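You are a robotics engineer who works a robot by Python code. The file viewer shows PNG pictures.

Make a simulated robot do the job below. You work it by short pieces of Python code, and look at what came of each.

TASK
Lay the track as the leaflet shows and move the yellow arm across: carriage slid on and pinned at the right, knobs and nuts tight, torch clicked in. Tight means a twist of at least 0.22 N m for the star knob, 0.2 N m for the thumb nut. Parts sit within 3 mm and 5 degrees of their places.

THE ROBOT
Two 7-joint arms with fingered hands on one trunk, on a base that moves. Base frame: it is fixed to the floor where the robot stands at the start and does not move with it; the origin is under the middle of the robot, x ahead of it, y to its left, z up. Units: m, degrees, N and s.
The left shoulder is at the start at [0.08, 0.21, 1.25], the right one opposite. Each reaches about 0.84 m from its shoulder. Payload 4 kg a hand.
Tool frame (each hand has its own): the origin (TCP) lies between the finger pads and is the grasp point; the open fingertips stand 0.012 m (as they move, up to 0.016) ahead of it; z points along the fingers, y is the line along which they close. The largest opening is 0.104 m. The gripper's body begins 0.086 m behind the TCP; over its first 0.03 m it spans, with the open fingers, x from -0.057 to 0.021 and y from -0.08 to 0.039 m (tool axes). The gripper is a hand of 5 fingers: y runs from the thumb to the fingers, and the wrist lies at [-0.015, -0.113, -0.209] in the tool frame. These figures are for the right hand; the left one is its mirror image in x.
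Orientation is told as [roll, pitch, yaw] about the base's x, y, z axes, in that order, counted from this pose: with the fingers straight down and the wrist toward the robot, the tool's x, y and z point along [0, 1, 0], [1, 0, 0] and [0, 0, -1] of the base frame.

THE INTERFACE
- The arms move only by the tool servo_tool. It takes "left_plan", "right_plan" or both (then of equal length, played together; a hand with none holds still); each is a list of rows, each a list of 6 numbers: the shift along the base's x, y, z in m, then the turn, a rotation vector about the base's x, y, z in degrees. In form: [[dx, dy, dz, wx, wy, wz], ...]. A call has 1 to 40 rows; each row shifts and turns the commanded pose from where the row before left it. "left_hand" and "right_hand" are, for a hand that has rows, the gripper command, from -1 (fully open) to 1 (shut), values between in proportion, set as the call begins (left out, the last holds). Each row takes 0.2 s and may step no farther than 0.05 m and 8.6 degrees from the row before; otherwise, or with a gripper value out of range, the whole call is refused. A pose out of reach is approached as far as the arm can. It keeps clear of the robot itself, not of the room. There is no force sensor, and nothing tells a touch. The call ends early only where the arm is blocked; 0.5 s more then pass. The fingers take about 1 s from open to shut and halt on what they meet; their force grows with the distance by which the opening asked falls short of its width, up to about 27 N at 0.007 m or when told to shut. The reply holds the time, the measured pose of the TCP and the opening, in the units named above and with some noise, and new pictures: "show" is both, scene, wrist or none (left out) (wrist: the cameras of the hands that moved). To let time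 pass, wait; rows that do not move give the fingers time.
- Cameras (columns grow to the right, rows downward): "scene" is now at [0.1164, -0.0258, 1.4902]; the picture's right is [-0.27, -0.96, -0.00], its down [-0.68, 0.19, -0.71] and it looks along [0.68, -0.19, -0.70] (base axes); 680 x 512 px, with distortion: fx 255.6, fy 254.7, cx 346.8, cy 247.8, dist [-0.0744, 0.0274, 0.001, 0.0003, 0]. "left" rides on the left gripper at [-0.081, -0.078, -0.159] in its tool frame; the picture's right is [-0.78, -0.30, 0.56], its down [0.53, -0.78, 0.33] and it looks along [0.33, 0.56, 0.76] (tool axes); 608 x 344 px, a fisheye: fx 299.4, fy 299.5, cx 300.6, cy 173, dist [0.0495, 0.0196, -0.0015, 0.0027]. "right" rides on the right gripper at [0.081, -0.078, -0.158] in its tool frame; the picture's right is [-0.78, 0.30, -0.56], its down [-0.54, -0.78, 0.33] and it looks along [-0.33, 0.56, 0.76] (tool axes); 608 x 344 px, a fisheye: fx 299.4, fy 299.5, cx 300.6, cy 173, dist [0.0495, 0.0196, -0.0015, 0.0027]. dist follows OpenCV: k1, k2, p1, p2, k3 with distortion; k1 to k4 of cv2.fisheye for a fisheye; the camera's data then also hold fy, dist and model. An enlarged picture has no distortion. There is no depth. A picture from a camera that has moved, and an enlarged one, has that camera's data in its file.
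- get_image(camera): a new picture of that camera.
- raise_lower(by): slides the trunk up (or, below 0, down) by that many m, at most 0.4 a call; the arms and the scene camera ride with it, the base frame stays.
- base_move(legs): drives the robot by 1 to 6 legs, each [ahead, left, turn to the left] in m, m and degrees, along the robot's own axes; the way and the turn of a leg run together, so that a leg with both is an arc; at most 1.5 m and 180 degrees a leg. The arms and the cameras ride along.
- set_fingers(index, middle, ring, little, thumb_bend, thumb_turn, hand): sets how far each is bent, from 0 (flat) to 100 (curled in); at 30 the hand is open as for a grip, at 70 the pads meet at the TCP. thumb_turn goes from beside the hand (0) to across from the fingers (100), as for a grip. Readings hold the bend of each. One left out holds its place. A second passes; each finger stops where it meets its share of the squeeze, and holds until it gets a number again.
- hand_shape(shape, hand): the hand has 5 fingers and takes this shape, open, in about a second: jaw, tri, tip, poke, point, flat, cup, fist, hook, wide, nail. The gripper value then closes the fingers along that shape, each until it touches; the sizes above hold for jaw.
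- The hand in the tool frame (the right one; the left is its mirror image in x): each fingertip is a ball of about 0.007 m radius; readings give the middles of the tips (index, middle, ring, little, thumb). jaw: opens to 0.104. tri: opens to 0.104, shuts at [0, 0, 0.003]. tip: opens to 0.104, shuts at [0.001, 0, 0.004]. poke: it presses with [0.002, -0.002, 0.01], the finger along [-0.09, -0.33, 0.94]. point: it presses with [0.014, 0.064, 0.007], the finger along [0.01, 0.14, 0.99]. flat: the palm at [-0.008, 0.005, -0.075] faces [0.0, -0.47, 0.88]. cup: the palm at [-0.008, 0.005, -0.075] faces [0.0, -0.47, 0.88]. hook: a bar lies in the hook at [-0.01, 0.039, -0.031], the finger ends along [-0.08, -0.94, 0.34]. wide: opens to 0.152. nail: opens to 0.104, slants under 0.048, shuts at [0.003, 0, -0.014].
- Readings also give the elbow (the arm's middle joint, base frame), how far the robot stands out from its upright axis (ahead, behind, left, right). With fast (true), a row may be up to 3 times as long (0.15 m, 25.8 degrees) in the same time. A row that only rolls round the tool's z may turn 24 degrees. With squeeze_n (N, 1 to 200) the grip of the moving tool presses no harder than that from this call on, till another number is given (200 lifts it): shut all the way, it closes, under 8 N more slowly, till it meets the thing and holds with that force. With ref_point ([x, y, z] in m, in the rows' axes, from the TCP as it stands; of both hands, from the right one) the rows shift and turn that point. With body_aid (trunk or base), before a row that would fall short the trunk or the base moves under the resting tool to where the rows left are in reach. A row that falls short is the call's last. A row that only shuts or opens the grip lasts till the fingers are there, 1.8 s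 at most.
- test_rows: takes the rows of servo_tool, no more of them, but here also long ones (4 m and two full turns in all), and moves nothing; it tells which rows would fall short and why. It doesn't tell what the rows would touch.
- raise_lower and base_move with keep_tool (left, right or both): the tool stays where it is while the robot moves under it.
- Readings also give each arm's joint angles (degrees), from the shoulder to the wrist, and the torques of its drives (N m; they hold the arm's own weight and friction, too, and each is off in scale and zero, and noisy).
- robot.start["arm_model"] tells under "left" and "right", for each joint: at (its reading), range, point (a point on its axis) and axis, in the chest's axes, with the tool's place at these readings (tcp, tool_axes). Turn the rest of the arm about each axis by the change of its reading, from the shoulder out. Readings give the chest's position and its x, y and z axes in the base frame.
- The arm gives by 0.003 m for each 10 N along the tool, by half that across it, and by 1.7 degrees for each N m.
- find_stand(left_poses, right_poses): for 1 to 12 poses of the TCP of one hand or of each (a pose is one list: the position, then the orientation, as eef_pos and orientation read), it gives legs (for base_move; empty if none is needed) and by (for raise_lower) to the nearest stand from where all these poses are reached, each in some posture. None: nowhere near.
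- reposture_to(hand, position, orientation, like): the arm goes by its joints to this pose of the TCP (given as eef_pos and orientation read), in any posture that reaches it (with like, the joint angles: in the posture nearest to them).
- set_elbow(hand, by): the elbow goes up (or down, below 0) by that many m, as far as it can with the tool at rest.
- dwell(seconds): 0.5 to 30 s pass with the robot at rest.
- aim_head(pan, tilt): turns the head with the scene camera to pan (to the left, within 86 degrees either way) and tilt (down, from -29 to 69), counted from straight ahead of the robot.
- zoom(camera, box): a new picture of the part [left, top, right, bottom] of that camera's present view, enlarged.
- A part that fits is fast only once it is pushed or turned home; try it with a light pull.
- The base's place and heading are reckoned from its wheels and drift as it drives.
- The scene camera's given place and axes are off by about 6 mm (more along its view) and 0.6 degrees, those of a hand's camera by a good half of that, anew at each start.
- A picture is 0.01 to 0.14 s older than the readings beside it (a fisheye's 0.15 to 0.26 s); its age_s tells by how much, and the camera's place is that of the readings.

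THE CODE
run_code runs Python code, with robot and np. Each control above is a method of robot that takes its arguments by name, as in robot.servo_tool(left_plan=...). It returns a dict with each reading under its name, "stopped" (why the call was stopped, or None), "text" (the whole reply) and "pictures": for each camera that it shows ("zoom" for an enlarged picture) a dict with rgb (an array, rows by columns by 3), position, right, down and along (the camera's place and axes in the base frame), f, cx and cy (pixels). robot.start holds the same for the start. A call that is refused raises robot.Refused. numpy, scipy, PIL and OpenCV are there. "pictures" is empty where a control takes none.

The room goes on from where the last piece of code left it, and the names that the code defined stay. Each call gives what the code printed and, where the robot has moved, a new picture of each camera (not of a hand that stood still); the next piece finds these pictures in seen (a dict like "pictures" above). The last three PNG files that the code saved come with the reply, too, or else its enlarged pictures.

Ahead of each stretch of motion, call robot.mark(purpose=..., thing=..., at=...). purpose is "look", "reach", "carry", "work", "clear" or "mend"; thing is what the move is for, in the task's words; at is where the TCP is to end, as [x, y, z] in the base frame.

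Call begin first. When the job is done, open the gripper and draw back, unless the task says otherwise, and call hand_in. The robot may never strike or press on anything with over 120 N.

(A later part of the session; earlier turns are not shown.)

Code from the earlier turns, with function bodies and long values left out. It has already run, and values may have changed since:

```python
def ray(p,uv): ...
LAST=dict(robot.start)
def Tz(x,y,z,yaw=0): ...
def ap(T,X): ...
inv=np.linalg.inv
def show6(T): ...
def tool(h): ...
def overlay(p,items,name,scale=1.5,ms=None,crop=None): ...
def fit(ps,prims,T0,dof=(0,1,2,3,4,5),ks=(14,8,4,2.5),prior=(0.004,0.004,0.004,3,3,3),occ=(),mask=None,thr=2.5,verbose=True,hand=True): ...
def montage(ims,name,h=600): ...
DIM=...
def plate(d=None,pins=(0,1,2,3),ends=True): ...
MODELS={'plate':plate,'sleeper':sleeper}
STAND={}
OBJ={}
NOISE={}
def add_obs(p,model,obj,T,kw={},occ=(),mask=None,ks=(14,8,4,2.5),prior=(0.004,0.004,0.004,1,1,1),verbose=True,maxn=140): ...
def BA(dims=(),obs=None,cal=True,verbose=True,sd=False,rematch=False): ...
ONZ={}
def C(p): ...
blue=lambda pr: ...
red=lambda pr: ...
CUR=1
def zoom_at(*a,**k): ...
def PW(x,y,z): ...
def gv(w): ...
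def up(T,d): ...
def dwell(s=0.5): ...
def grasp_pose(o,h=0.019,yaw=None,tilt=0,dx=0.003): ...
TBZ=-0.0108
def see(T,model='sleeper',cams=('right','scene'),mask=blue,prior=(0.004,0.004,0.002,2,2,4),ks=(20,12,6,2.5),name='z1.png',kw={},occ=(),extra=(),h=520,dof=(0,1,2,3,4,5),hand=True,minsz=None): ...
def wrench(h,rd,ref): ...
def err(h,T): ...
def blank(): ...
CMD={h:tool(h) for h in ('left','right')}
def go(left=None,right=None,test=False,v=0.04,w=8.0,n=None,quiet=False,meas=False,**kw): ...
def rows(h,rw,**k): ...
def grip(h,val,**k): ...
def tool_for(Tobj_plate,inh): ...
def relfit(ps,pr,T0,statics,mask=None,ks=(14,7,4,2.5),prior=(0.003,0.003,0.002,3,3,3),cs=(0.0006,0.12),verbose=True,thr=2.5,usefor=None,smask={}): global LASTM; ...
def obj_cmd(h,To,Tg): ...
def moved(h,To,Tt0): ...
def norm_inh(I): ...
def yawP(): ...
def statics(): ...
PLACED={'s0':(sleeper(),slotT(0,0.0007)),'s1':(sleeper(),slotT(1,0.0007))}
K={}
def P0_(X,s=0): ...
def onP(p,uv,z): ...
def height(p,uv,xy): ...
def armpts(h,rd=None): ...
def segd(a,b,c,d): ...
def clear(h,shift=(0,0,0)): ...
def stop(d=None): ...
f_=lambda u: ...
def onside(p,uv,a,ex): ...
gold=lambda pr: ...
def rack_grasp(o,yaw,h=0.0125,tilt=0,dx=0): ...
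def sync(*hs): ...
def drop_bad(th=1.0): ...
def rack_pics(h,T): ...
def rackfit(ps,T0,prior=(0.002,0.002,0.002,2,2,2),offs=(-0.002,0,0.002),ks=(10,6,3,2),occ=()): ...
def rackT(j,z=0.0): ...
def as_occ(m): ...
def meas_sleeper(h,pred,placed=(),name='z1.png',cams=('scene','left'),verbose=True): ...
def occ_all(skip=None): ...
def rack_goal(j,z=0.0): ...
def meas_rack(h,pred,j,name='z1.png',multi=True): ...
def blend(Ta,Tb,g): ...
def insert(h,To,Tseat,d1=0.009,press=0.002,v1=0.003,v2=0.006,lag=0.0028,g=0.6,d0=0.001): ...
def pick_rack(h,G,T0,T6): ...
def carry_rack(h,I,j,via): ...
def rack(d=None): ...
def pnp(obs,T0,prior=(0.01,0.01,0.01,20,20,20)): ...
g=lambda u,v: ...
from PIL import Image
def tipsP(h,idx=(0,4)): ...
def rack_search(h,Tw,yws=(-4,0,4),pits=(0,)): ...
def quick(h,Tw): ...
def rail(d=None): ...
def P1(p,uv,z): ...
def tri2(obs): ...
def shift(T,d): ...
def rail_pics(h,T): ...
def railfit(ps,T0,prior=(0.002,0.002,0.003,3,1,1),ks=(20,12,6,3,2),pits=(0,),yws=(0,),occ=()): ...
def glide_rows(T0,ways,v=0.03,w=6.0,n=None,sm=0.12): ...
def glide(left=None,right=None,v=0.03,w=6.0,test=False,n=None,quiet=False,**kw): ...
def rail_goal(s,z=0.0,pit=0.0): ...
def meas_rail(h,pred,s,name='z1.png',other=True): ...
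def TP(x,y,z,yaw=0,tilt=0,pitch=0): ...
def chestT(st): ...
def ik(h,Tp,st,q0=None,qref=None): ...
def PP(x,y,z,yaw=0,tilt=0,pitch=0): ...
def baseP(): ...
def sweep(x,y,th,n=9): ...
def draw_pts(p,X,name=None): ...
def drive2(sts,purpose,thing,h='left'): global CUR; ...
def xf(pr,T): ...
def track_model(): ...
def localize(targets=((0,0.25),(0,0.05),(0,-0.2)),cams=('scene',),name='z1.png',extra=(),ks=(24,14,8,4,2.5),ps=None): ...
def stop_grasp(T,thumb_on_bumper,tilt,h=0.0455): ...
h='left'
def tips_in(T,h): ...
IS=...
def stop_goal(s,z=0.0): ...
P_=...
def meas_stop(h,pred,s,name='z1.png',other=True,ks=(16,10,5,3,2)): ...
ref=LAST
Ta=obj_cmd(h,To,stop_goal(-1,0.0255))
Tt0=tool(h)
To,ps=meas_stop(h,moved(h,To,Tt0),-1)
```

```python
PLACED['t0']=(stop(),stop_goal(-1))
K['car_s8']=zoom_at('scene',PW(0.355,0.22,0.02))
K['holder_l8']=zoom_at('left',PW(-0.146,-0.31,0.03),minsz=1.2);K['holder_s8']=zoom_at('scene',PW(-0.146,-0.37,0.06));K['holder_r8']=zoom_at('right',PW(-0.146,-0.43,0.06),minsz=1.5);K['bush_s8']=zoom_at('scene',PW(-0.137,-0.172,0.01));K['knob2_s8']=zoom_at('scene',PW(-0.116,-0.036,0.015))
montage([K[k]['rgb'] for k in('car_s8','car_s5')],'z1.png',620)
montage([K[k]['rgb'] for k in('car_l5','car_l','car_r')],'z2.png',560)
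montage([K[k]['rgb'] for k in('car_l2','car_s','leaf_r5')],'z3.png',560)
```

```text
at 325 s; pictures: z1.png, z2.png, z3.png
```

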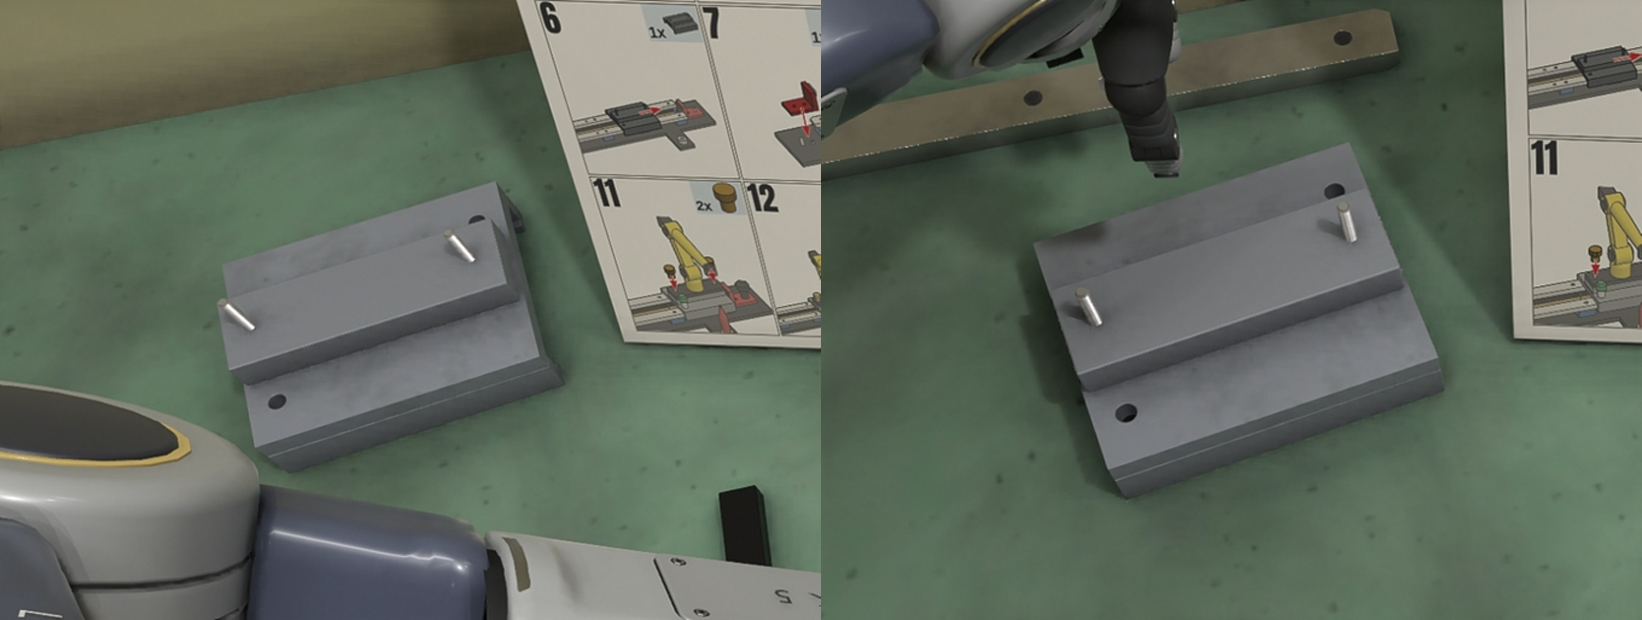

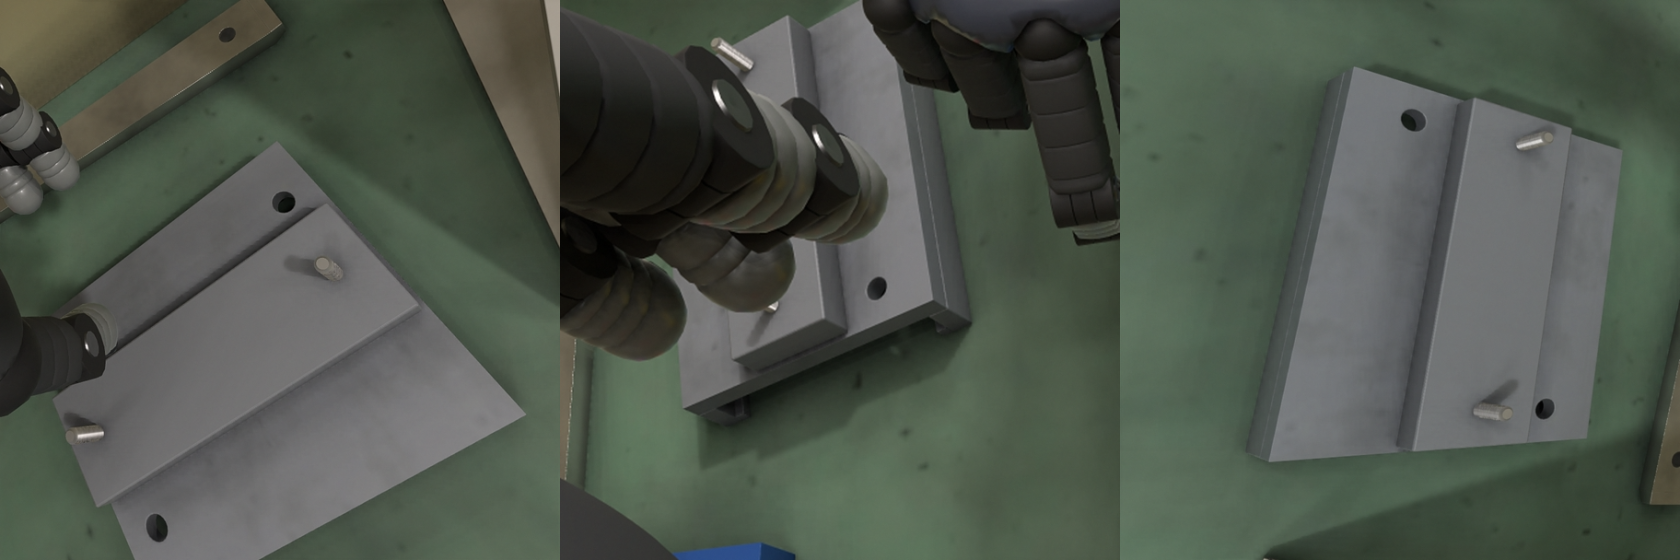

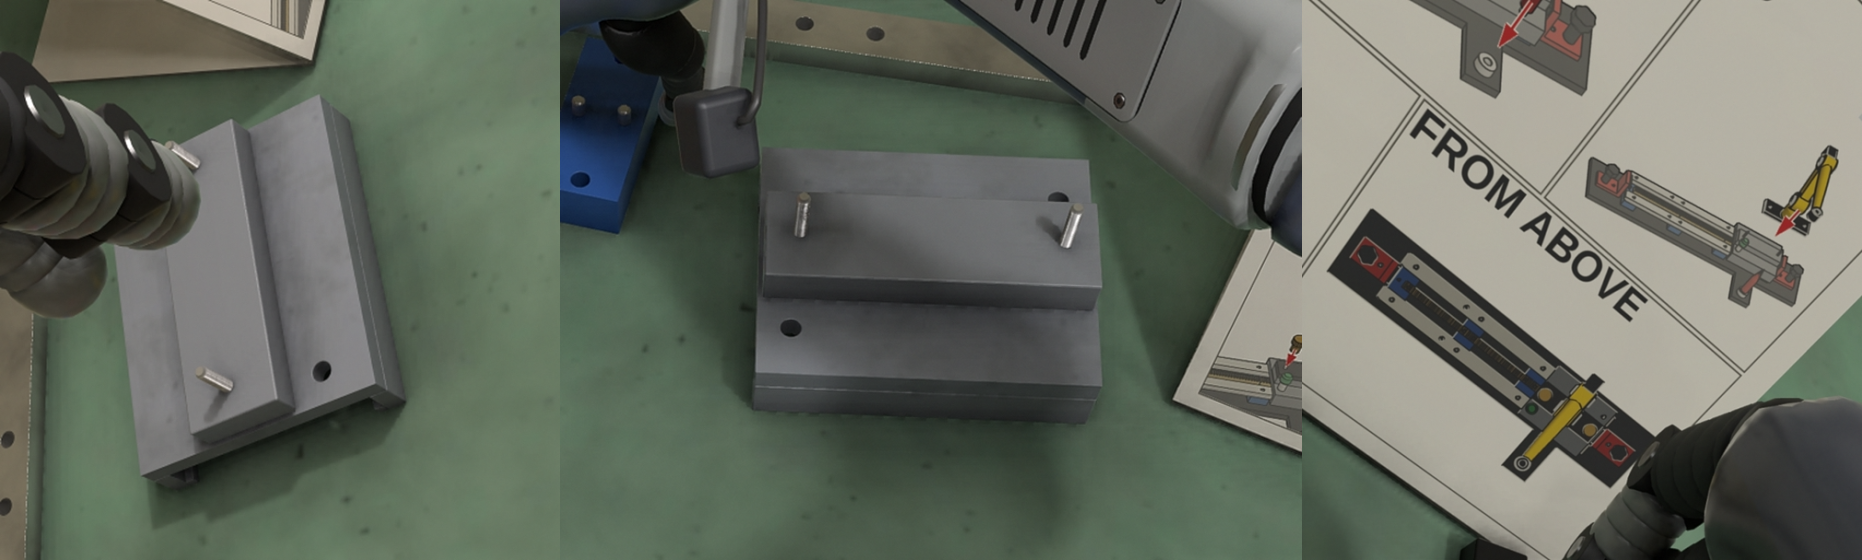

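```python
def crop(p,box,s=4,gam=0.7):
    im=p['rgb'][box[1]:box[3],box[0]:box[2]].astype(float)/255
    return np.array(Image.fromarray((np.clip(im**gam*1.2,0,1)*255).astype(np.uint8)).resize(((box[2]-box[0])*s,(box[3]-box[1])*s),Image.BICUBIC))
Image.fromarray(crop(K['car_l2'],(140,380,460,560),5)).save('z1.png')
Image.fromarray(crop(K['car_l'],(120,300,460,480),5)).save('z2.png')
k=608/560
def trik(*obs): return tri2([(K[n],(u*s,v*s)) for n,(u,v),s in obs]).round(4)
ks_=513/620;kc=513/560
pts={'near-left deck':trik(('car_l2',(376,385),k),('car_r',(1354-1120,67),k),('car_s5',(1114-821,468),ks_)),
'near-right deck':trik(('car_l2',(321,96),k),('car_r',(1270-1120,461),k),('car_l5',(526,413),k)),
'far-right deck':trik(('car_l5',(277,143),k),('car_r',(1586-1120,437),k)),
'far-left deck':trik(('car_l2',(141,474),k),('car_r',(1622-1120,150),k)),
'near-left bottom':trik(('car_l2',(405,401),k),('car_s5',(1129-821,498),ks_)),
'plinth near-left':trik(('car_l2',(277,399),k),('car_r',(1474-1120,99),k)),
'plinth far-left':trik(('car_l2',(194,432),k),('car_r',(1571-1120,129),k)),
'plinth near-right':trik(('car_l5',(419,309),k),('car_r',(1412-1120,451),k)),
'hole':trik(('car_l2',(322,370),k),('car_r',(1413-1120,120),k),('car_l5',(157,527),k)),
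'hole2':trik(('car_r',(1545-1120,408),k),('car_l5',(283,202),k)),
'studL':trik(('car_l2',(201,373),k),('car_r',(1548-1120,137),k),('car_l5',(72,436),k)),
'studR':trik(('car_r',(1506-1120,413),k),('car_l5',(322,264),k))}
for a,b in pts.items(): print(a,b)
```

```text
near-left deck [0.2955 0.3073 0.0146]
near-right deck [0.3162 0.1583 0.0125]
far-right deck [0.4392 0.1759 0.0128]
far-left deck [0.4165 0.3249 0.0173]
near-left bottom [ 0.2971  0.3065 -0.0142]
plinth near-left [0.334  0.311  0.0313]
plinth far-left [0.3778 0.3171 0.0318]
plinth near-right [0.3534 0.1663 0.0305]
hole [0.3206 0.296  0.015 ]
hole2 [0.4151 0.1874 0.0101]
studL [0.3592 0.2999 0.0514]
studR [0.3763 0.1841 0.0482]
at 325 s; pictures: z1.png, z2.png
```

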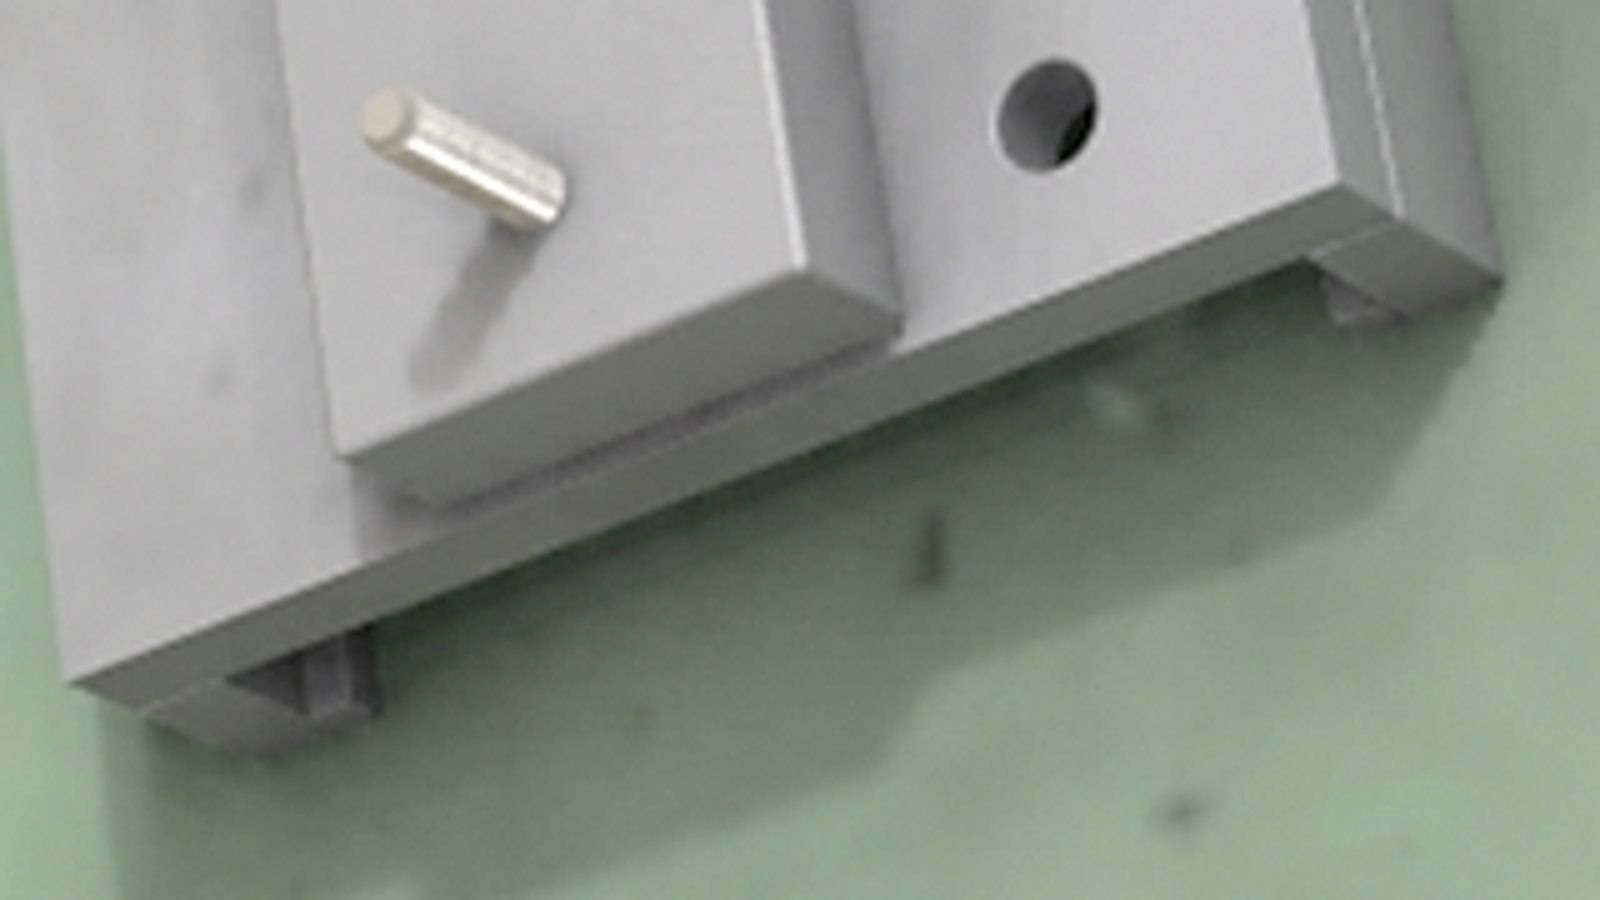

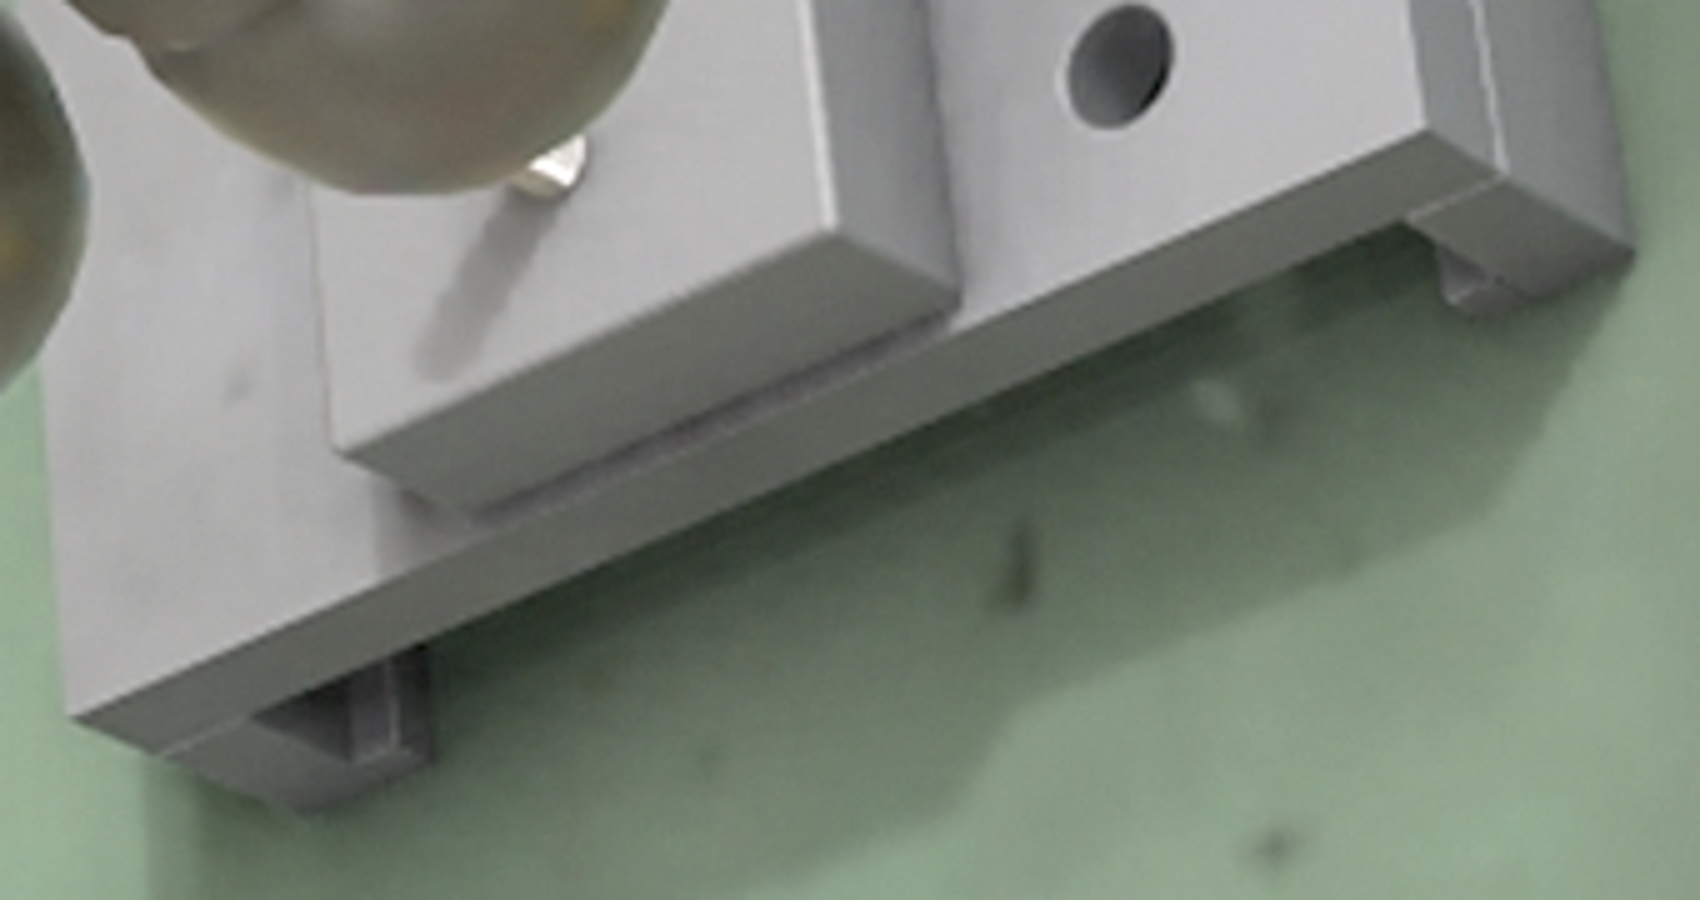

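```python
DIM.update(Cl=0.075,Cw=0.0615,Ch=0.027,Pl=0.073,Pw=0.0225,Ph=0.044,Sx=0.058,Sh=0.064,Hx=0.0605,Hy=0.038,Hr=0.0044,Sr=0.003)
def car(d=None):
    d=d or DIM
    m=[('box',(-d['Cl'],-d['Cw'],0),(d['Cl'],d['Cw'],d['Ch']),(40,1,8)),('box',(-d['Pl'],-d['Pw'],d['Ch']),(d['Pl'],d['Pw'],d['Ph']),(40,14,5))]
    for s in(-1,1):
        m+=[('line',(s*d['Cl'],-d['Cw'],d['Ch']),(s*d['Cl'],d['Cw'],d['Ch']),30),('circ',(s*d['Hx'],s*d['Hy'],d['Ch']),d['Hr'],16),('cyl',(s*d['Sx'],0,d['Ph']+0.002),d['Sh']-d['Ph']-0.004,d['Sr'],6),('circ',(s*d['Sx'],0,d['Sh']),d['Sr']-0.0004,8)]
    return m
MODELS['car']=car
T0=Tz(0.367,0.2416,TBZ,98.2)
obs=[(K['car_s5'],(DIM['Cl'],DIM['Cw'],DIM['Ch']),np.array([(1114-821)*ks_,468*ks_]))]
OBJ['C']=T0;ONZ['C']=TBZ
for k_ in('car_s5','car_s8','car_s','car_l5','car_r','car_l2'):
    p=K[k_];add_obs(p,'car','C',STAND[p['stand']]@OBJ['C'],ks=(14,8,5,3),prior=(0.003,0.003,0.002,1,1,1))
dims=('Cl','Cw','Ch','Pl','Pw','Ph','Sx','Sh','Hx','Hy','Hr','Sr')
BA(dims=dims,rematch=True,verbose=False);BA(dims=dims,rematch=True)
print(show6(OBJ['C']))
ims=[overlay(K[k_],[(car(),STAND[K[k_]['stand']]@OBJ['C'])],None) for k_ in('car_s5','car_l5','car_l2')]
montage(ims,'z1.png',560)
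```

```text
fit [('scene', 425, 0.63)] sd [0.07, 0.27, 0.34, 0.08, 0.12, 0.07] moved [0.08, -0.62, -0.88, -0.91, -0.18, -0.28]
fit [('scene', 418, 0.69)] sd [0.25, 0.53, 0.55, 0.08, 0.09, 0.08] moved [1.11, -1.75, -0.72, -0.74, -0.14, -0.49]
fit [('scene', 376, 0.75)] sd [0.12, 0.33, 0.37, 0.07, 0.12, 0.09] moved [0.84, 0.2, 0.5, -0.49, -0.33, -0.12]
fit [('left', 219, 0.24)] sd [0.07, 0.05, 0.11, 0.08, 0.11, 0.03] moved [-1.25, 0.33, 0.95, -0.57, 0.26, -0.26]
fit [('right', 400, 0.46)] sd [0.06, 0.06, 0.12, 0.06, 0.1, 0.04] moved [0.8, 0.91, -0.1, -1.3, -0.13, -0.34]
fit [('left', 356, 0.67)] sd [0.25, 0.22, 0.36, 0.09, 0.09, 0.05] moved [1.83, 1.07, 1.9, -0.52, -0.24, -0.14]
BA median px 0.21 worst (2.48, 104)
  scene [-3.   -2.51 -2.47 -0.67  0.04 -0.51] sd [0.3  0.3  0.54 0.02 0.02 0.02]
  left [ 1.78  0.98  5.71 -0.22 -0.1  -0.15] sd [0.32 0.28 0.45 0.02 0.02 0.03]
  right [ 1.47 -2.11 -4.36  0.28 -0.1  -0.02] sd [0.37 0.15 0.42 0.02 0.02 0.02]
  dims {'Cl': (74.95, np.float64(0.06)), 'Cw': (61.84, np.float64(0.06)), 'Ch': (28.15, np.float64(0.14)), 'Pl': (72.86, np.float64(0.07)), 'Pw': (22.65, np.float64(0.04)), 'Ph': (43.59, np.float64(0.16)), 'Sx': (57.99, np.float64(0.08)), 'Sh': (65.01, np.float64(0.28)), 'Hx': (60.05, np.float64(0.09)), 'Hy': (37.97, np.float64(0.1)), 'Hr': (4.59, np.float64(0.06)), 'Sr': (2.81, np.float64(0.06))}
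  noise max [0.61 0.3  0.29 0.08 0.08 0.09]
[365.86, 242.27, -10.78, -0.1, -0.03, 97.84]
at 325 s; pictures: z1.png
```

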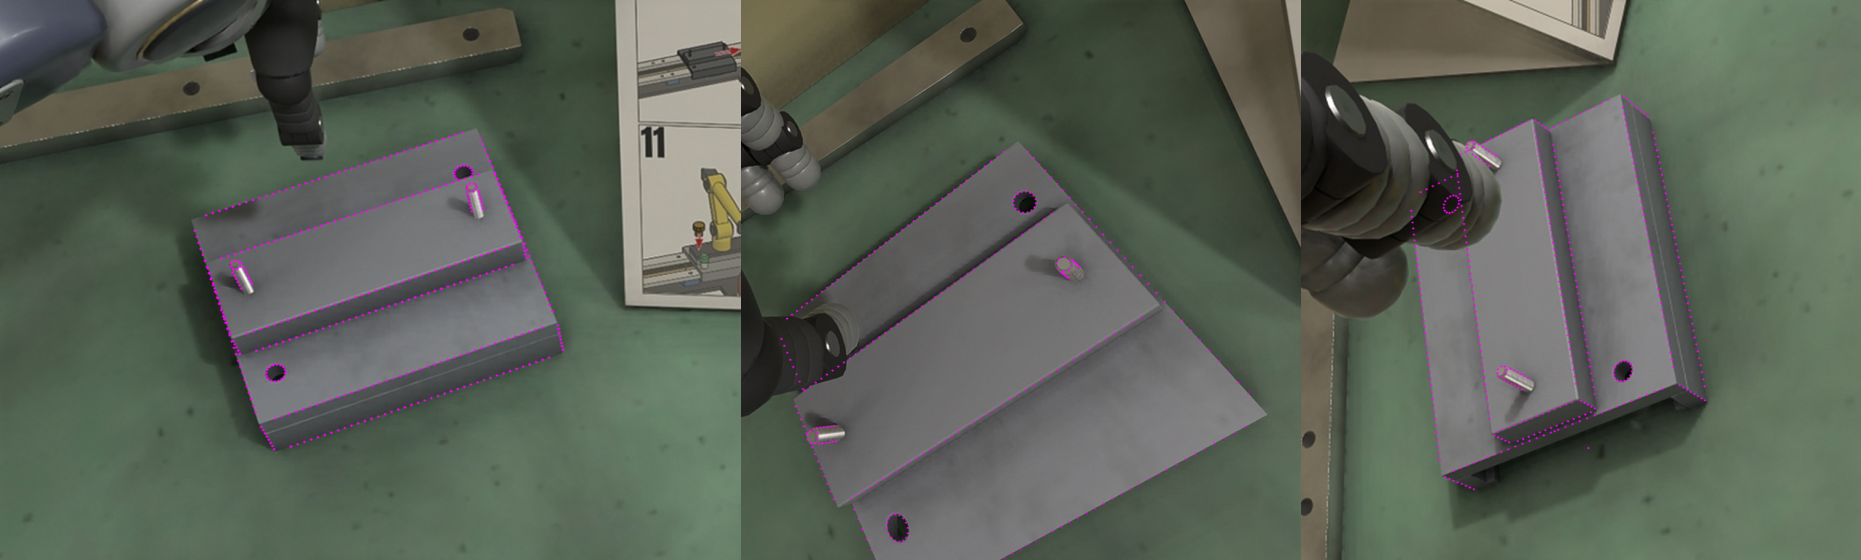

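```python
for k_,box,pts in(('car_l2',(140,380),dict(deckN=(1338,182),seamN=(1400,220),seamNin=(1308,258),botN=(1502,281),deckF=(66,683),seamF=(143,714),seamFin=(226,679),lipF_top_wall=(308,716),lipF_top_in=(350,698),lipF_bot_in=(382,712),botF=(258,760),lipN_in=(1338,320))),('car_l',(120,300),dict(deckN=(1425,128),seamN=(1503,175),seamNin=(1408,218),botN=(1636,252),deckF=(68,718),seamF=(160,755),seamFin=(252,717),lipF_top_wall=(352,765),lipF_top_in=(398,745),lipF_bot_in=(437,760),botF=(300,817),lipN_in=(1452,302)))):
    p=K[k_];Tq=STAND[p['stand']]@OBJ['C'];Tq=fit([p],car(),Tq,ks=(6,3,2),prior=(0.002,0.002,0.002,1,1,1),verbose=False);q=C(p)
    for nm,uv in pts.items():
        d=ray(q,np.array([[box[0]+(uv[0]+.5)/5-.5,box[1]+(uv[1]+.5)/5-.5]]))[0]@Tq[:3,:3];o=ap(inv(Tq),q['position']);print(k_,nm,((o+d*(DIM['Cl']-o[0])/d[0])*1000).round(1))
blank()
```

```text
car_l2 deckN [74.9 61.6 27.9]
car_l2 seamN [74.9 61.6 17.8]
car_l2 seamNin [74.9 53.  17.4]
car_l2 botN [74.9 61.6  0.9]
car_l2 deckF [ 74.9 -61.8  27.8]
car_l2 seamF [ 74.9 -61.6  17. ]
car_l2 seamFin [ 74.9 -52.6  17.5]
car_l2 lipF_top_wall [ 74.9 -52.8   5.2]
car_l2 lipF_top_in [ 74.9 -48.2   5.5]
car_l2 lipF_bot_in [ 74.9 -48.2   0.7]
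car_l2 botF [ 74.9 -61.3   0.6]
car_l2 lipN_in [74.9 48.8  5. ]
car_l deckN [74.9 61.7 28. ]
car_l seamN [74.9 61.7 18. ]
car_l seamNin [74.9 53.4 17.7]
car_l botN [74.9 61.9  0.7]
car_l deckF [ 74.9 -61.7  28.1]
car_l seamF [ 74.9 -61.5  17.7]
car_l seamFin [ 74.9 -52.5  17.5]
car_l lipF_top_wall [ 74.9 -53.1   4.9]
car_l lipF_top_in [ 74.9 -48.5   5. ]
car_l lipF_bot_in [ 74.9 -48.3   0.5]
car_l botF [ 74.9 -61.8   0.6]
car_l lipN_in [74.9 48.5  4.4]
at 325 s; pictures: z0.png
```

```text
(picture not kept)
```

```python
robot.mark(purpose='clear',thing='stop',at=list(up(tool(h),0.06)[:3,3]))
grip(h,gv(0.036))
C_=(-0.27,0.06,-15)
ok=glide(left=[up(CMD[h],0.06),TP(0.06,-0.14,0.135,-50,-10),TP(0.15,0.02,0.125,7.8)],v=0.04,w=8)
if ok:
    sweep(*C_)
    q=zoom_at('scene',PW(0,-0.29,0.02));save_=overlay(q,[(stop(),STAND[CUR]@stop_goal(-1))],None)
    drive2([C_],'reach','carriage')
    ps=localize(targets=((0.0,0.28),(0.0,0.0),(0.0,-0.25)),cams=('scene',),name=None)
    T6,ps=see(STAND[CUR]@OBJ['C'],'car',cams=('left',),mask=None,dof=(0,1,5),name=None)
    montage([save_,overlay(ps[0],[(car(),T6)],None)],'z1.png',560)
```

```text
grip 0.0347 [56.0, 57.0, 95.0, 96.0, 57.0, 100.0] [[-10.0, 24.9, 4.2], [8.7, 25.5, 3.4], [24.1, -8.1, -56.4], [35.5, -8.1, -61.9], [-0.5, -25.5, 2.8]]
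left 18 rows t 331.0 err [0.26, -0.8, -0.64, 0.59, 0.09, 0.22] w 0.0347 q [70.5, 58.1, -117.5, 87.6, 15.3, -50.6, 77.5] elbow [-0.141, 0.232, 0.447]
left {'upper': 0.176, 'fore': 0.158, 'hand': 0.224, 'cam': 0.332, 'tips': 0.254} tcp ends [0.284 0.253 0.124] elbow [-0.006  0.466  0.447]
right {'upper': 0.195, 'fore': 0.13, 'hand': 0.112, 'cam': 0.137, 'tips': 0.075} tcp ends [ 0.075 -0.345  0.185] elbow [-0.261 -0.152  0.299]
stopped None base [0.4629, -0.3812, -33.8] chest z 1.4596
fit [('scene', 224, 0.29), ('scene', 304, 0.32), ('scene', 238, 0.22)] sd [0.02, 0.08, 0.01] moved [-2.63, 0.1, 0.0, 0.0, 0.0, -0.07]
base in plate frame [-0.2709  0.058 ] -14.80522661150303
fit [('left', 346, 0.36)] sd [0.02, 0.02, 0.02] moved [0.84, 0.56, 0.0, 0.0, 0.0, 0.08]
at 335 s; pictures: scene, right, left, z1.png
```

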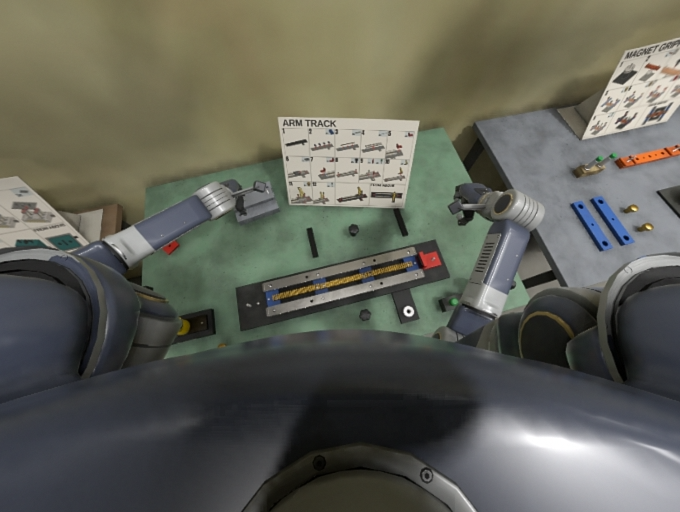

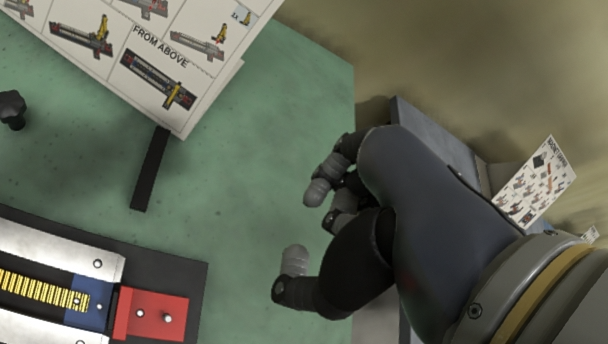

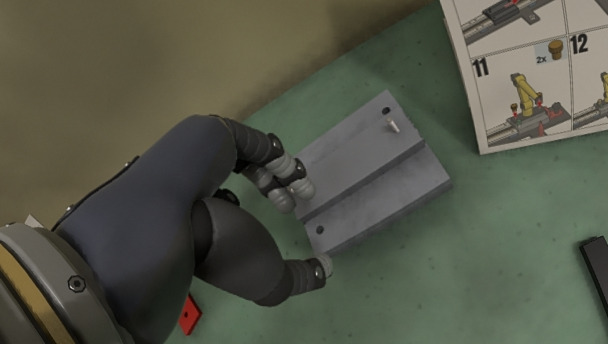

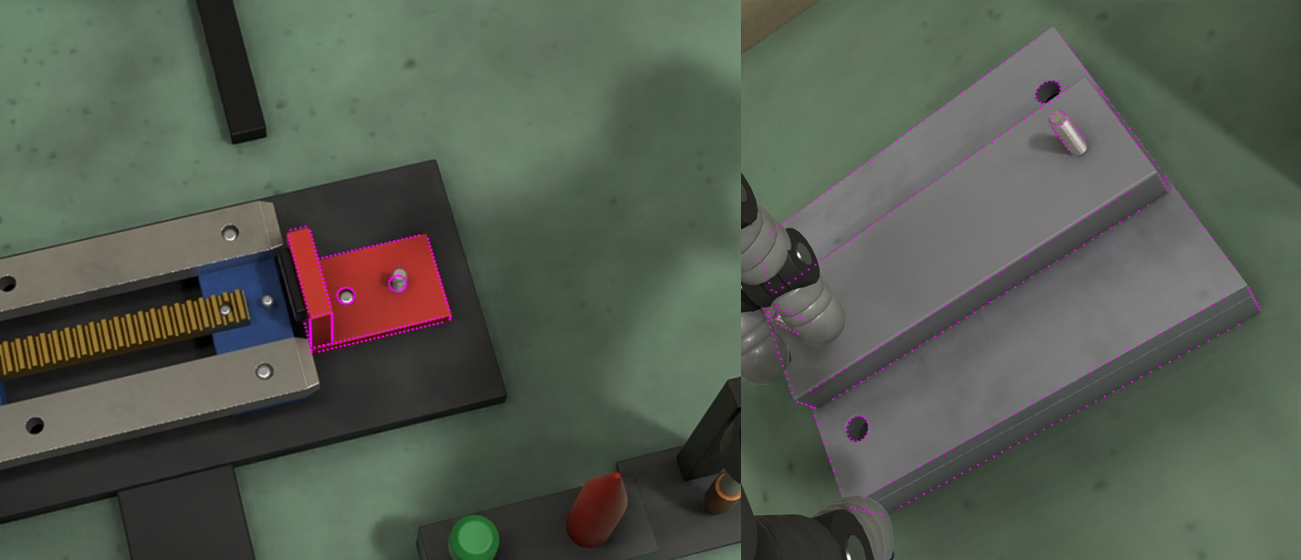

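```python
K['stopR_r']=zoom_at('right',PW(0,-0.29,0.02),minsz=1.2)
GC=grasp_pose('C',h=0.039,yaw=0,dx=0);HC=up(GC,0.022)
robot.mark(purpose='reach',thing='carriage',at=list(GC[:3,3]))
if glide(left=[up(HC,0.04),HC],v=0.03,left_hand=gv(0.062)):
    dwell();print(clear(h))
    T6,ps=see(T6,'car',cams=('left',),mask=None,ks=(14,8,4,2.5),prior=(0.002,0.002,0.002,1,1,1))
    print(tips_in(T6,h).tolist())
```

```text
left 8 rows t 337.2 err [1.37, -1.44, -2.98, 0.59, 0.08, 0.05] w 0.0605 q [49.1, 52.7, -109.0, 53.8, 20.8, -34.9, 74.5] elbow [0.053, 0.391, 0.423]
{'upper': np.float64(0.167), 'fore': np.float64(0.162), 'hand': np.float64(0.251), 'cam': np.float64(0.373), 'tips': np.float64(0.33)}
fit [('left', 210, 0.15)] sd [0.07, 0.06, 0.1, 0.07, 0.09, 0.04] moved [-1.54, 0.05, -1.55, -0.12, 0.15, 0.09]
[[-10.1, -40.2, 55.1], [8.1, -39.8, 55.3], [-0.2, 36.2, 56.3]]
at 338 s; pictures: scene, left, z1.png
```

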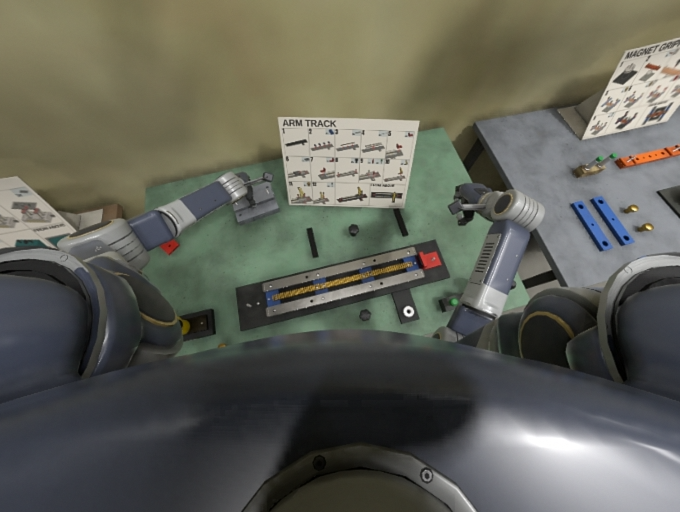

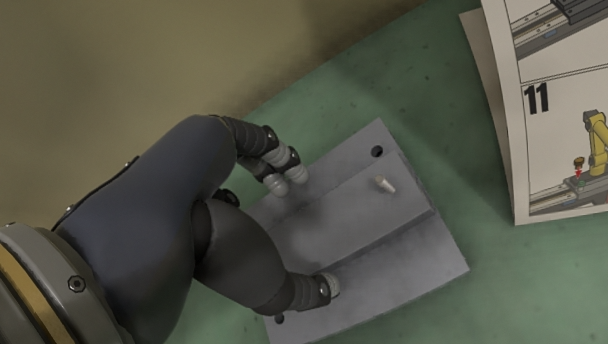

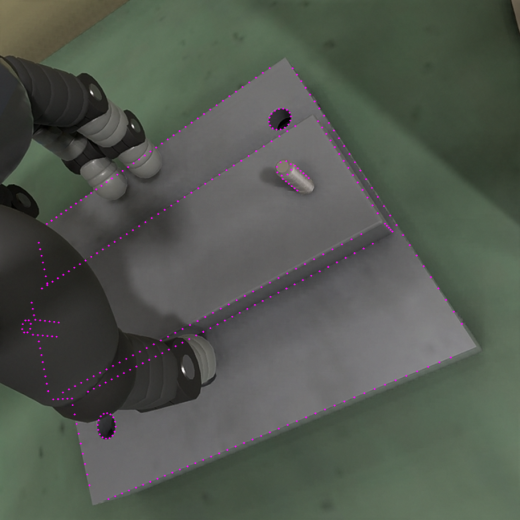

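```python
tp=tips_in(T6,h);mid=((tp[0]+tp[1])/2+tp[2])/2/1000
d=T6[:3,:3]@(np.array([0,0,0.0365])-mid);Gd=CMD[h].copy();Gd[:3,3]+=d
ref=LAST;go(left=[up(Gd,0.012),Gd],v=0.006);print(tips_in(T6,h).tolist(),wrench(h,LAST,ref)[0].round(1))
grip(h,1,squeeze_n=27);dwell();print(tips_in(T6,h).tolist());ref=LAST
robot.mark(purpose='carry',thing='carriage',at=list(PW(0,0.333,0.056)))
rows(h,[[0,0,0.002],[0,0,0.004],[0,0,0.005],[0,0,0.005],[0,0,0.004]]);dwell();print(wrench(h,LAST,ref)[0].round(1),err(h,CMD[h]))
T7,ps=see(up(T6,0.018),'car',cams=('left',),mask=None,ks=(20,12,6,3,2),prior=(0.002,0.002,0.003,3,3,2));IC=inv(tool(h))@T7
print(tips_in(T7,h).tolist(),show6(inv(STAND[CUR])@T7),LAST['left_width'])
```

```text
left t 339.0 err [1.1, -1.32, -0.92, 0.61, -0.01, 0.05] w 0.061 q [47.3, 50.4, -108.1, 49.5, 18.7, -32.3, 75.4] elbow [0.049, 0.384, 0.412]
[[-10.0, -37.7, 37.8], [9.1, -39.3, 38.0], [0.0, 38.7, 38.9]] [ 5.5 -1.5  2.2]
grip 0.0498 [52.0, 51.0, 95.0, 96.0, 51.0, 100.0] [[-8.4, 30.6, 4.3], [8.8, 30.4, 3.8], [24.9, -6.8, -56.8], [35.5, -8.1, -61.9], [-1.1, -34.7, 3.2]]
[[-8.9, -29.9, 38.3], [8.1, -29.4, 38.2], [1.7, 30.7, 39.2]]
[ 0.9  1.6 -9.6] [ 0.43 -0.91 -2.82  0.58  0.18  0.15]
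fit [('left', 178, 0.14)] sd [0.06, 0.05, 0.09, 0.07, 0.08, 0.03] moved [1.15, 1.01, 0.76, -0.1, -0.61, 1.05]
[[-9.1, -26.9, 37.1], [9.3, -27.7, 37.6], [0.7, 28.2, 39.0]] [364.19, 242.48, 6.42, -0.32, -0.49, 99.07] 0.0358
at 343 s; pictures: scene, left, z1.png
```

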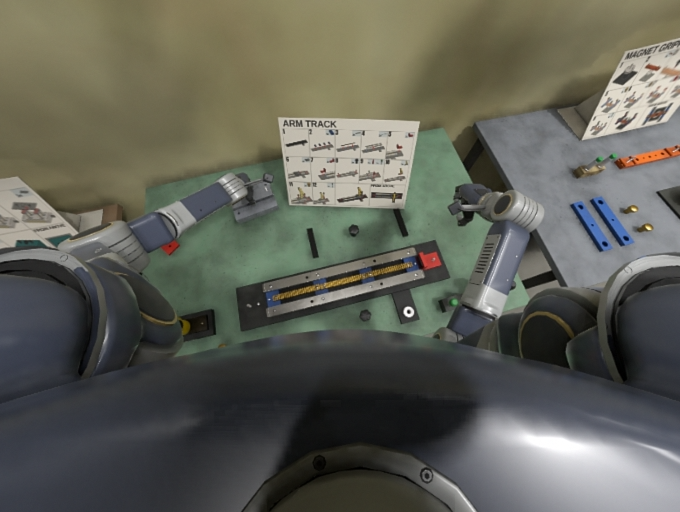

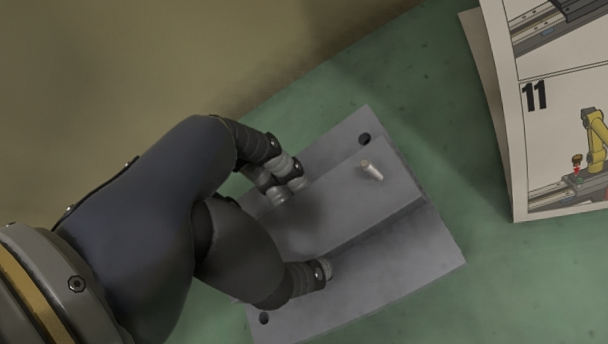

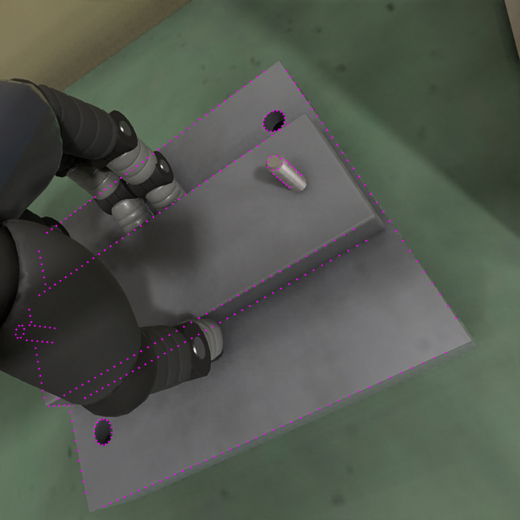

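```python
def car_goal(y,z=0.0): return Tz(0,y,0.0168+z,90)
D_=(-0.44,-0.10,0)
if glide(left=[tool_for(Tz(0.345,0.265,0.05,93),IC),tool_for(Tz(0.295,0.35,0.06,75),IC)],v=0.025,w=5):
    sweep(*D_)
    drive2([D_],'carry','carriage')
    ps=localize(targets=((0.0,0.15),(0.0,-0.05),(0.0,-0.27)),cams=('scene',),name=None)
    T7,ps=see(tool(h)@IC,'car',cams=('left',),mask=None,ks=(20,12,6,3,2),prior=(0.002,0.002,0.002,2,2,2));IC=inv(tool(h))@T7
    print(tips_in(T7,h).tolist(),show6(inv(STAND[CUR])@T7),LAST['left_width'],clear(h))
```

```text
left 9 rows t 345.0 err [-0.23, 0.29, -1.38, 0.42, -0.34, 0.17] w 0.0347 q [71.4, 74.2, -135.7, 72.3, 41.7, -8.1, 50.3] elbow [0.011, 0.491, 0.536]
left {'upper': 0.257, 'fore': 0.091, 'hand': 0.081, 'cam': 0.184, 'tips': 0.089} tcp ends [0.033 0.327 0.1  ] elbow [-0.278  0.39   0.536]
right {'upper': 0.216, 'fore': 0.139, 'hand': 0.111, 'cam': 0.174, 'tips': 0.074} tcp ends [-0.002 -0.402  0.186] elbow [-0.377 -0.301  0.301]
stopped None base [0.2545, -0.4746, -19.2] chest z 1.4615
fit [('scene', 303, 0.27), ('scene', 318, 0.24), ('scene', 220, 0.24)] sd [0.02, 0.08, 0.01] moved [0.61, 1.22, 0.0, 0.0, 0.0, 0.05]
base in plate frame [-0.4383 -0.099 ] -0.25405525665742346
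fit [('left', 198, 0.19)] sd [0.07, 0.05, 0.1, 0.07, 0.09, 0.03] moved [-0.4, 0.08, -0.45, -0.0, 0.12, -1.16]
[[-8.9, -27.0, 37.6], [9.4, -27.7, 38.2], [0.2, 27.0, 39.5]] [36.14, 326.62, 58.09, -0.01, -0.38, 88.86] 0.0347 {'upper': np.float64(0.313), 'fore': np.float64(0.133), 'hand': np.float64(0.096), 'cam': np.float64(0.219), 'tips': np.float64(0.092)}
at 348 s; pictures: scene, right, left, z1.png
```

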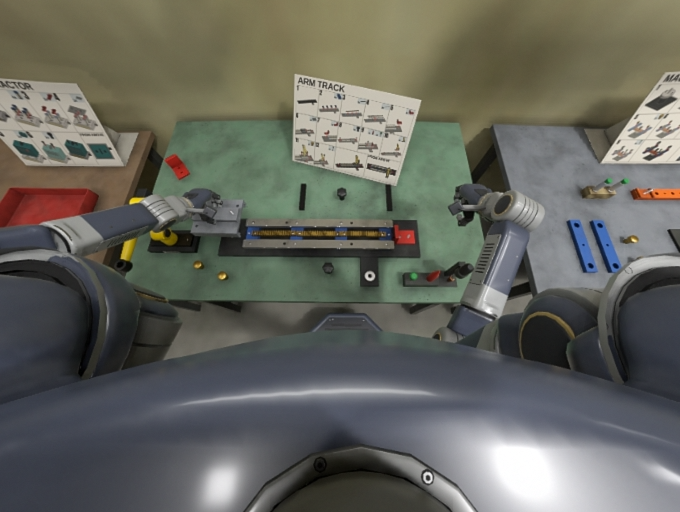

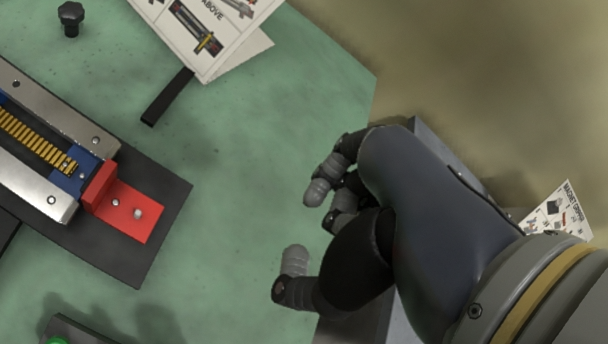

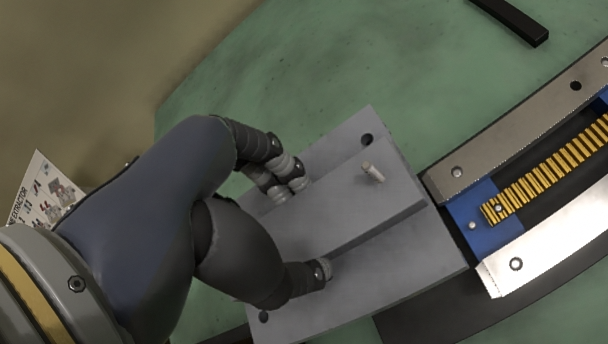

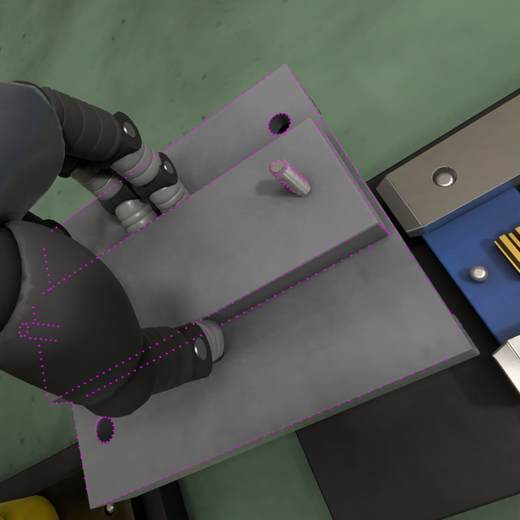

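```python
def meas_car(h,pred,name='z1.png',s=-1,ks=(16,10,5,3,2),extra=()):
    Tw=STAND[CUR]@pred;NOISE.pop((LAST['t'],h),None);y=pred[1,3]
    ps=[zoom_at(h,ap(Tw,[[s*0.11,-0.06,0.02],[s*0.11,0.06,0.02],[s*0.03,0.06,0.03],[s*0.03,-0.06,0.03]])),zoom_at(h,ap(Tw,[[s*0.075,-0.06,0.02],[s*0.075,0.06,0.02],[-s*0.075,0.06,0.03],[-s*0.075,-0.06,0.03]])),zoom_at('scene',PW(0,y+s*0.05,0.03))]+list(extra)
    T=fit(ps[:2],car(),Tw,ks=(20,12,6,3,2),prior=(0.003,0.003,0.002,2,2,2),verbose=False)
    st=statics()
    To=relfit(ps,car(),inv(STAND[CUR])@T,st,ks=ks,kobj=10,smask={i:(blue if k[0]=='s' else gold) for i,k in enumerate(['p']+list(PLACED)) if i and k[0] in 'sr'},prior=(0.002,0.002,0.002,2,2,2),verbose=False)
    if name: montage([overlay(p,[(car(),STAND[CUR]@To)]+[(a,STAND[CUR]@b) for a,b in st],None) for p in [ps[0],ps[2]]+ps[3:]],name,620)
    print('  pose',show6(To),'front x,z',((ap(To,[-0.075,0,0])-[0,0,0.0168])*1000).round(1),'rear',((ap(To,[0.075,0,0])-[0,0,0.0168])*1000).round(1));return To,ps
if glide(left=[tool_for(car_goal(0.333,0.015),IC),tool_for(car_goal(0.331,0.0),IC)],v=0.012,w=1):
    dwell();To,ps=meas_car(h,inv(STAND[CUR])@tool(h)@IC)
```

```text
left 9 rows t 350.5 err [-1.55, -0.25, -1.51, 0.48, -0.21, 0.16] w 0.0347 q [79.6, 65.0, -133.7, 69.9, 33.6, -8.2, 46.4] elbow [-0.32, 0.388, 0.487]
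  pose [-0.23, 330.36, 14.89, -0.03, -0.28, 90.23] front x,z [  0.1 255.4  -2.3] rear [ -0.5 405.4  -1.6]
at 351 s; pictures: scene, left, z1.png
```

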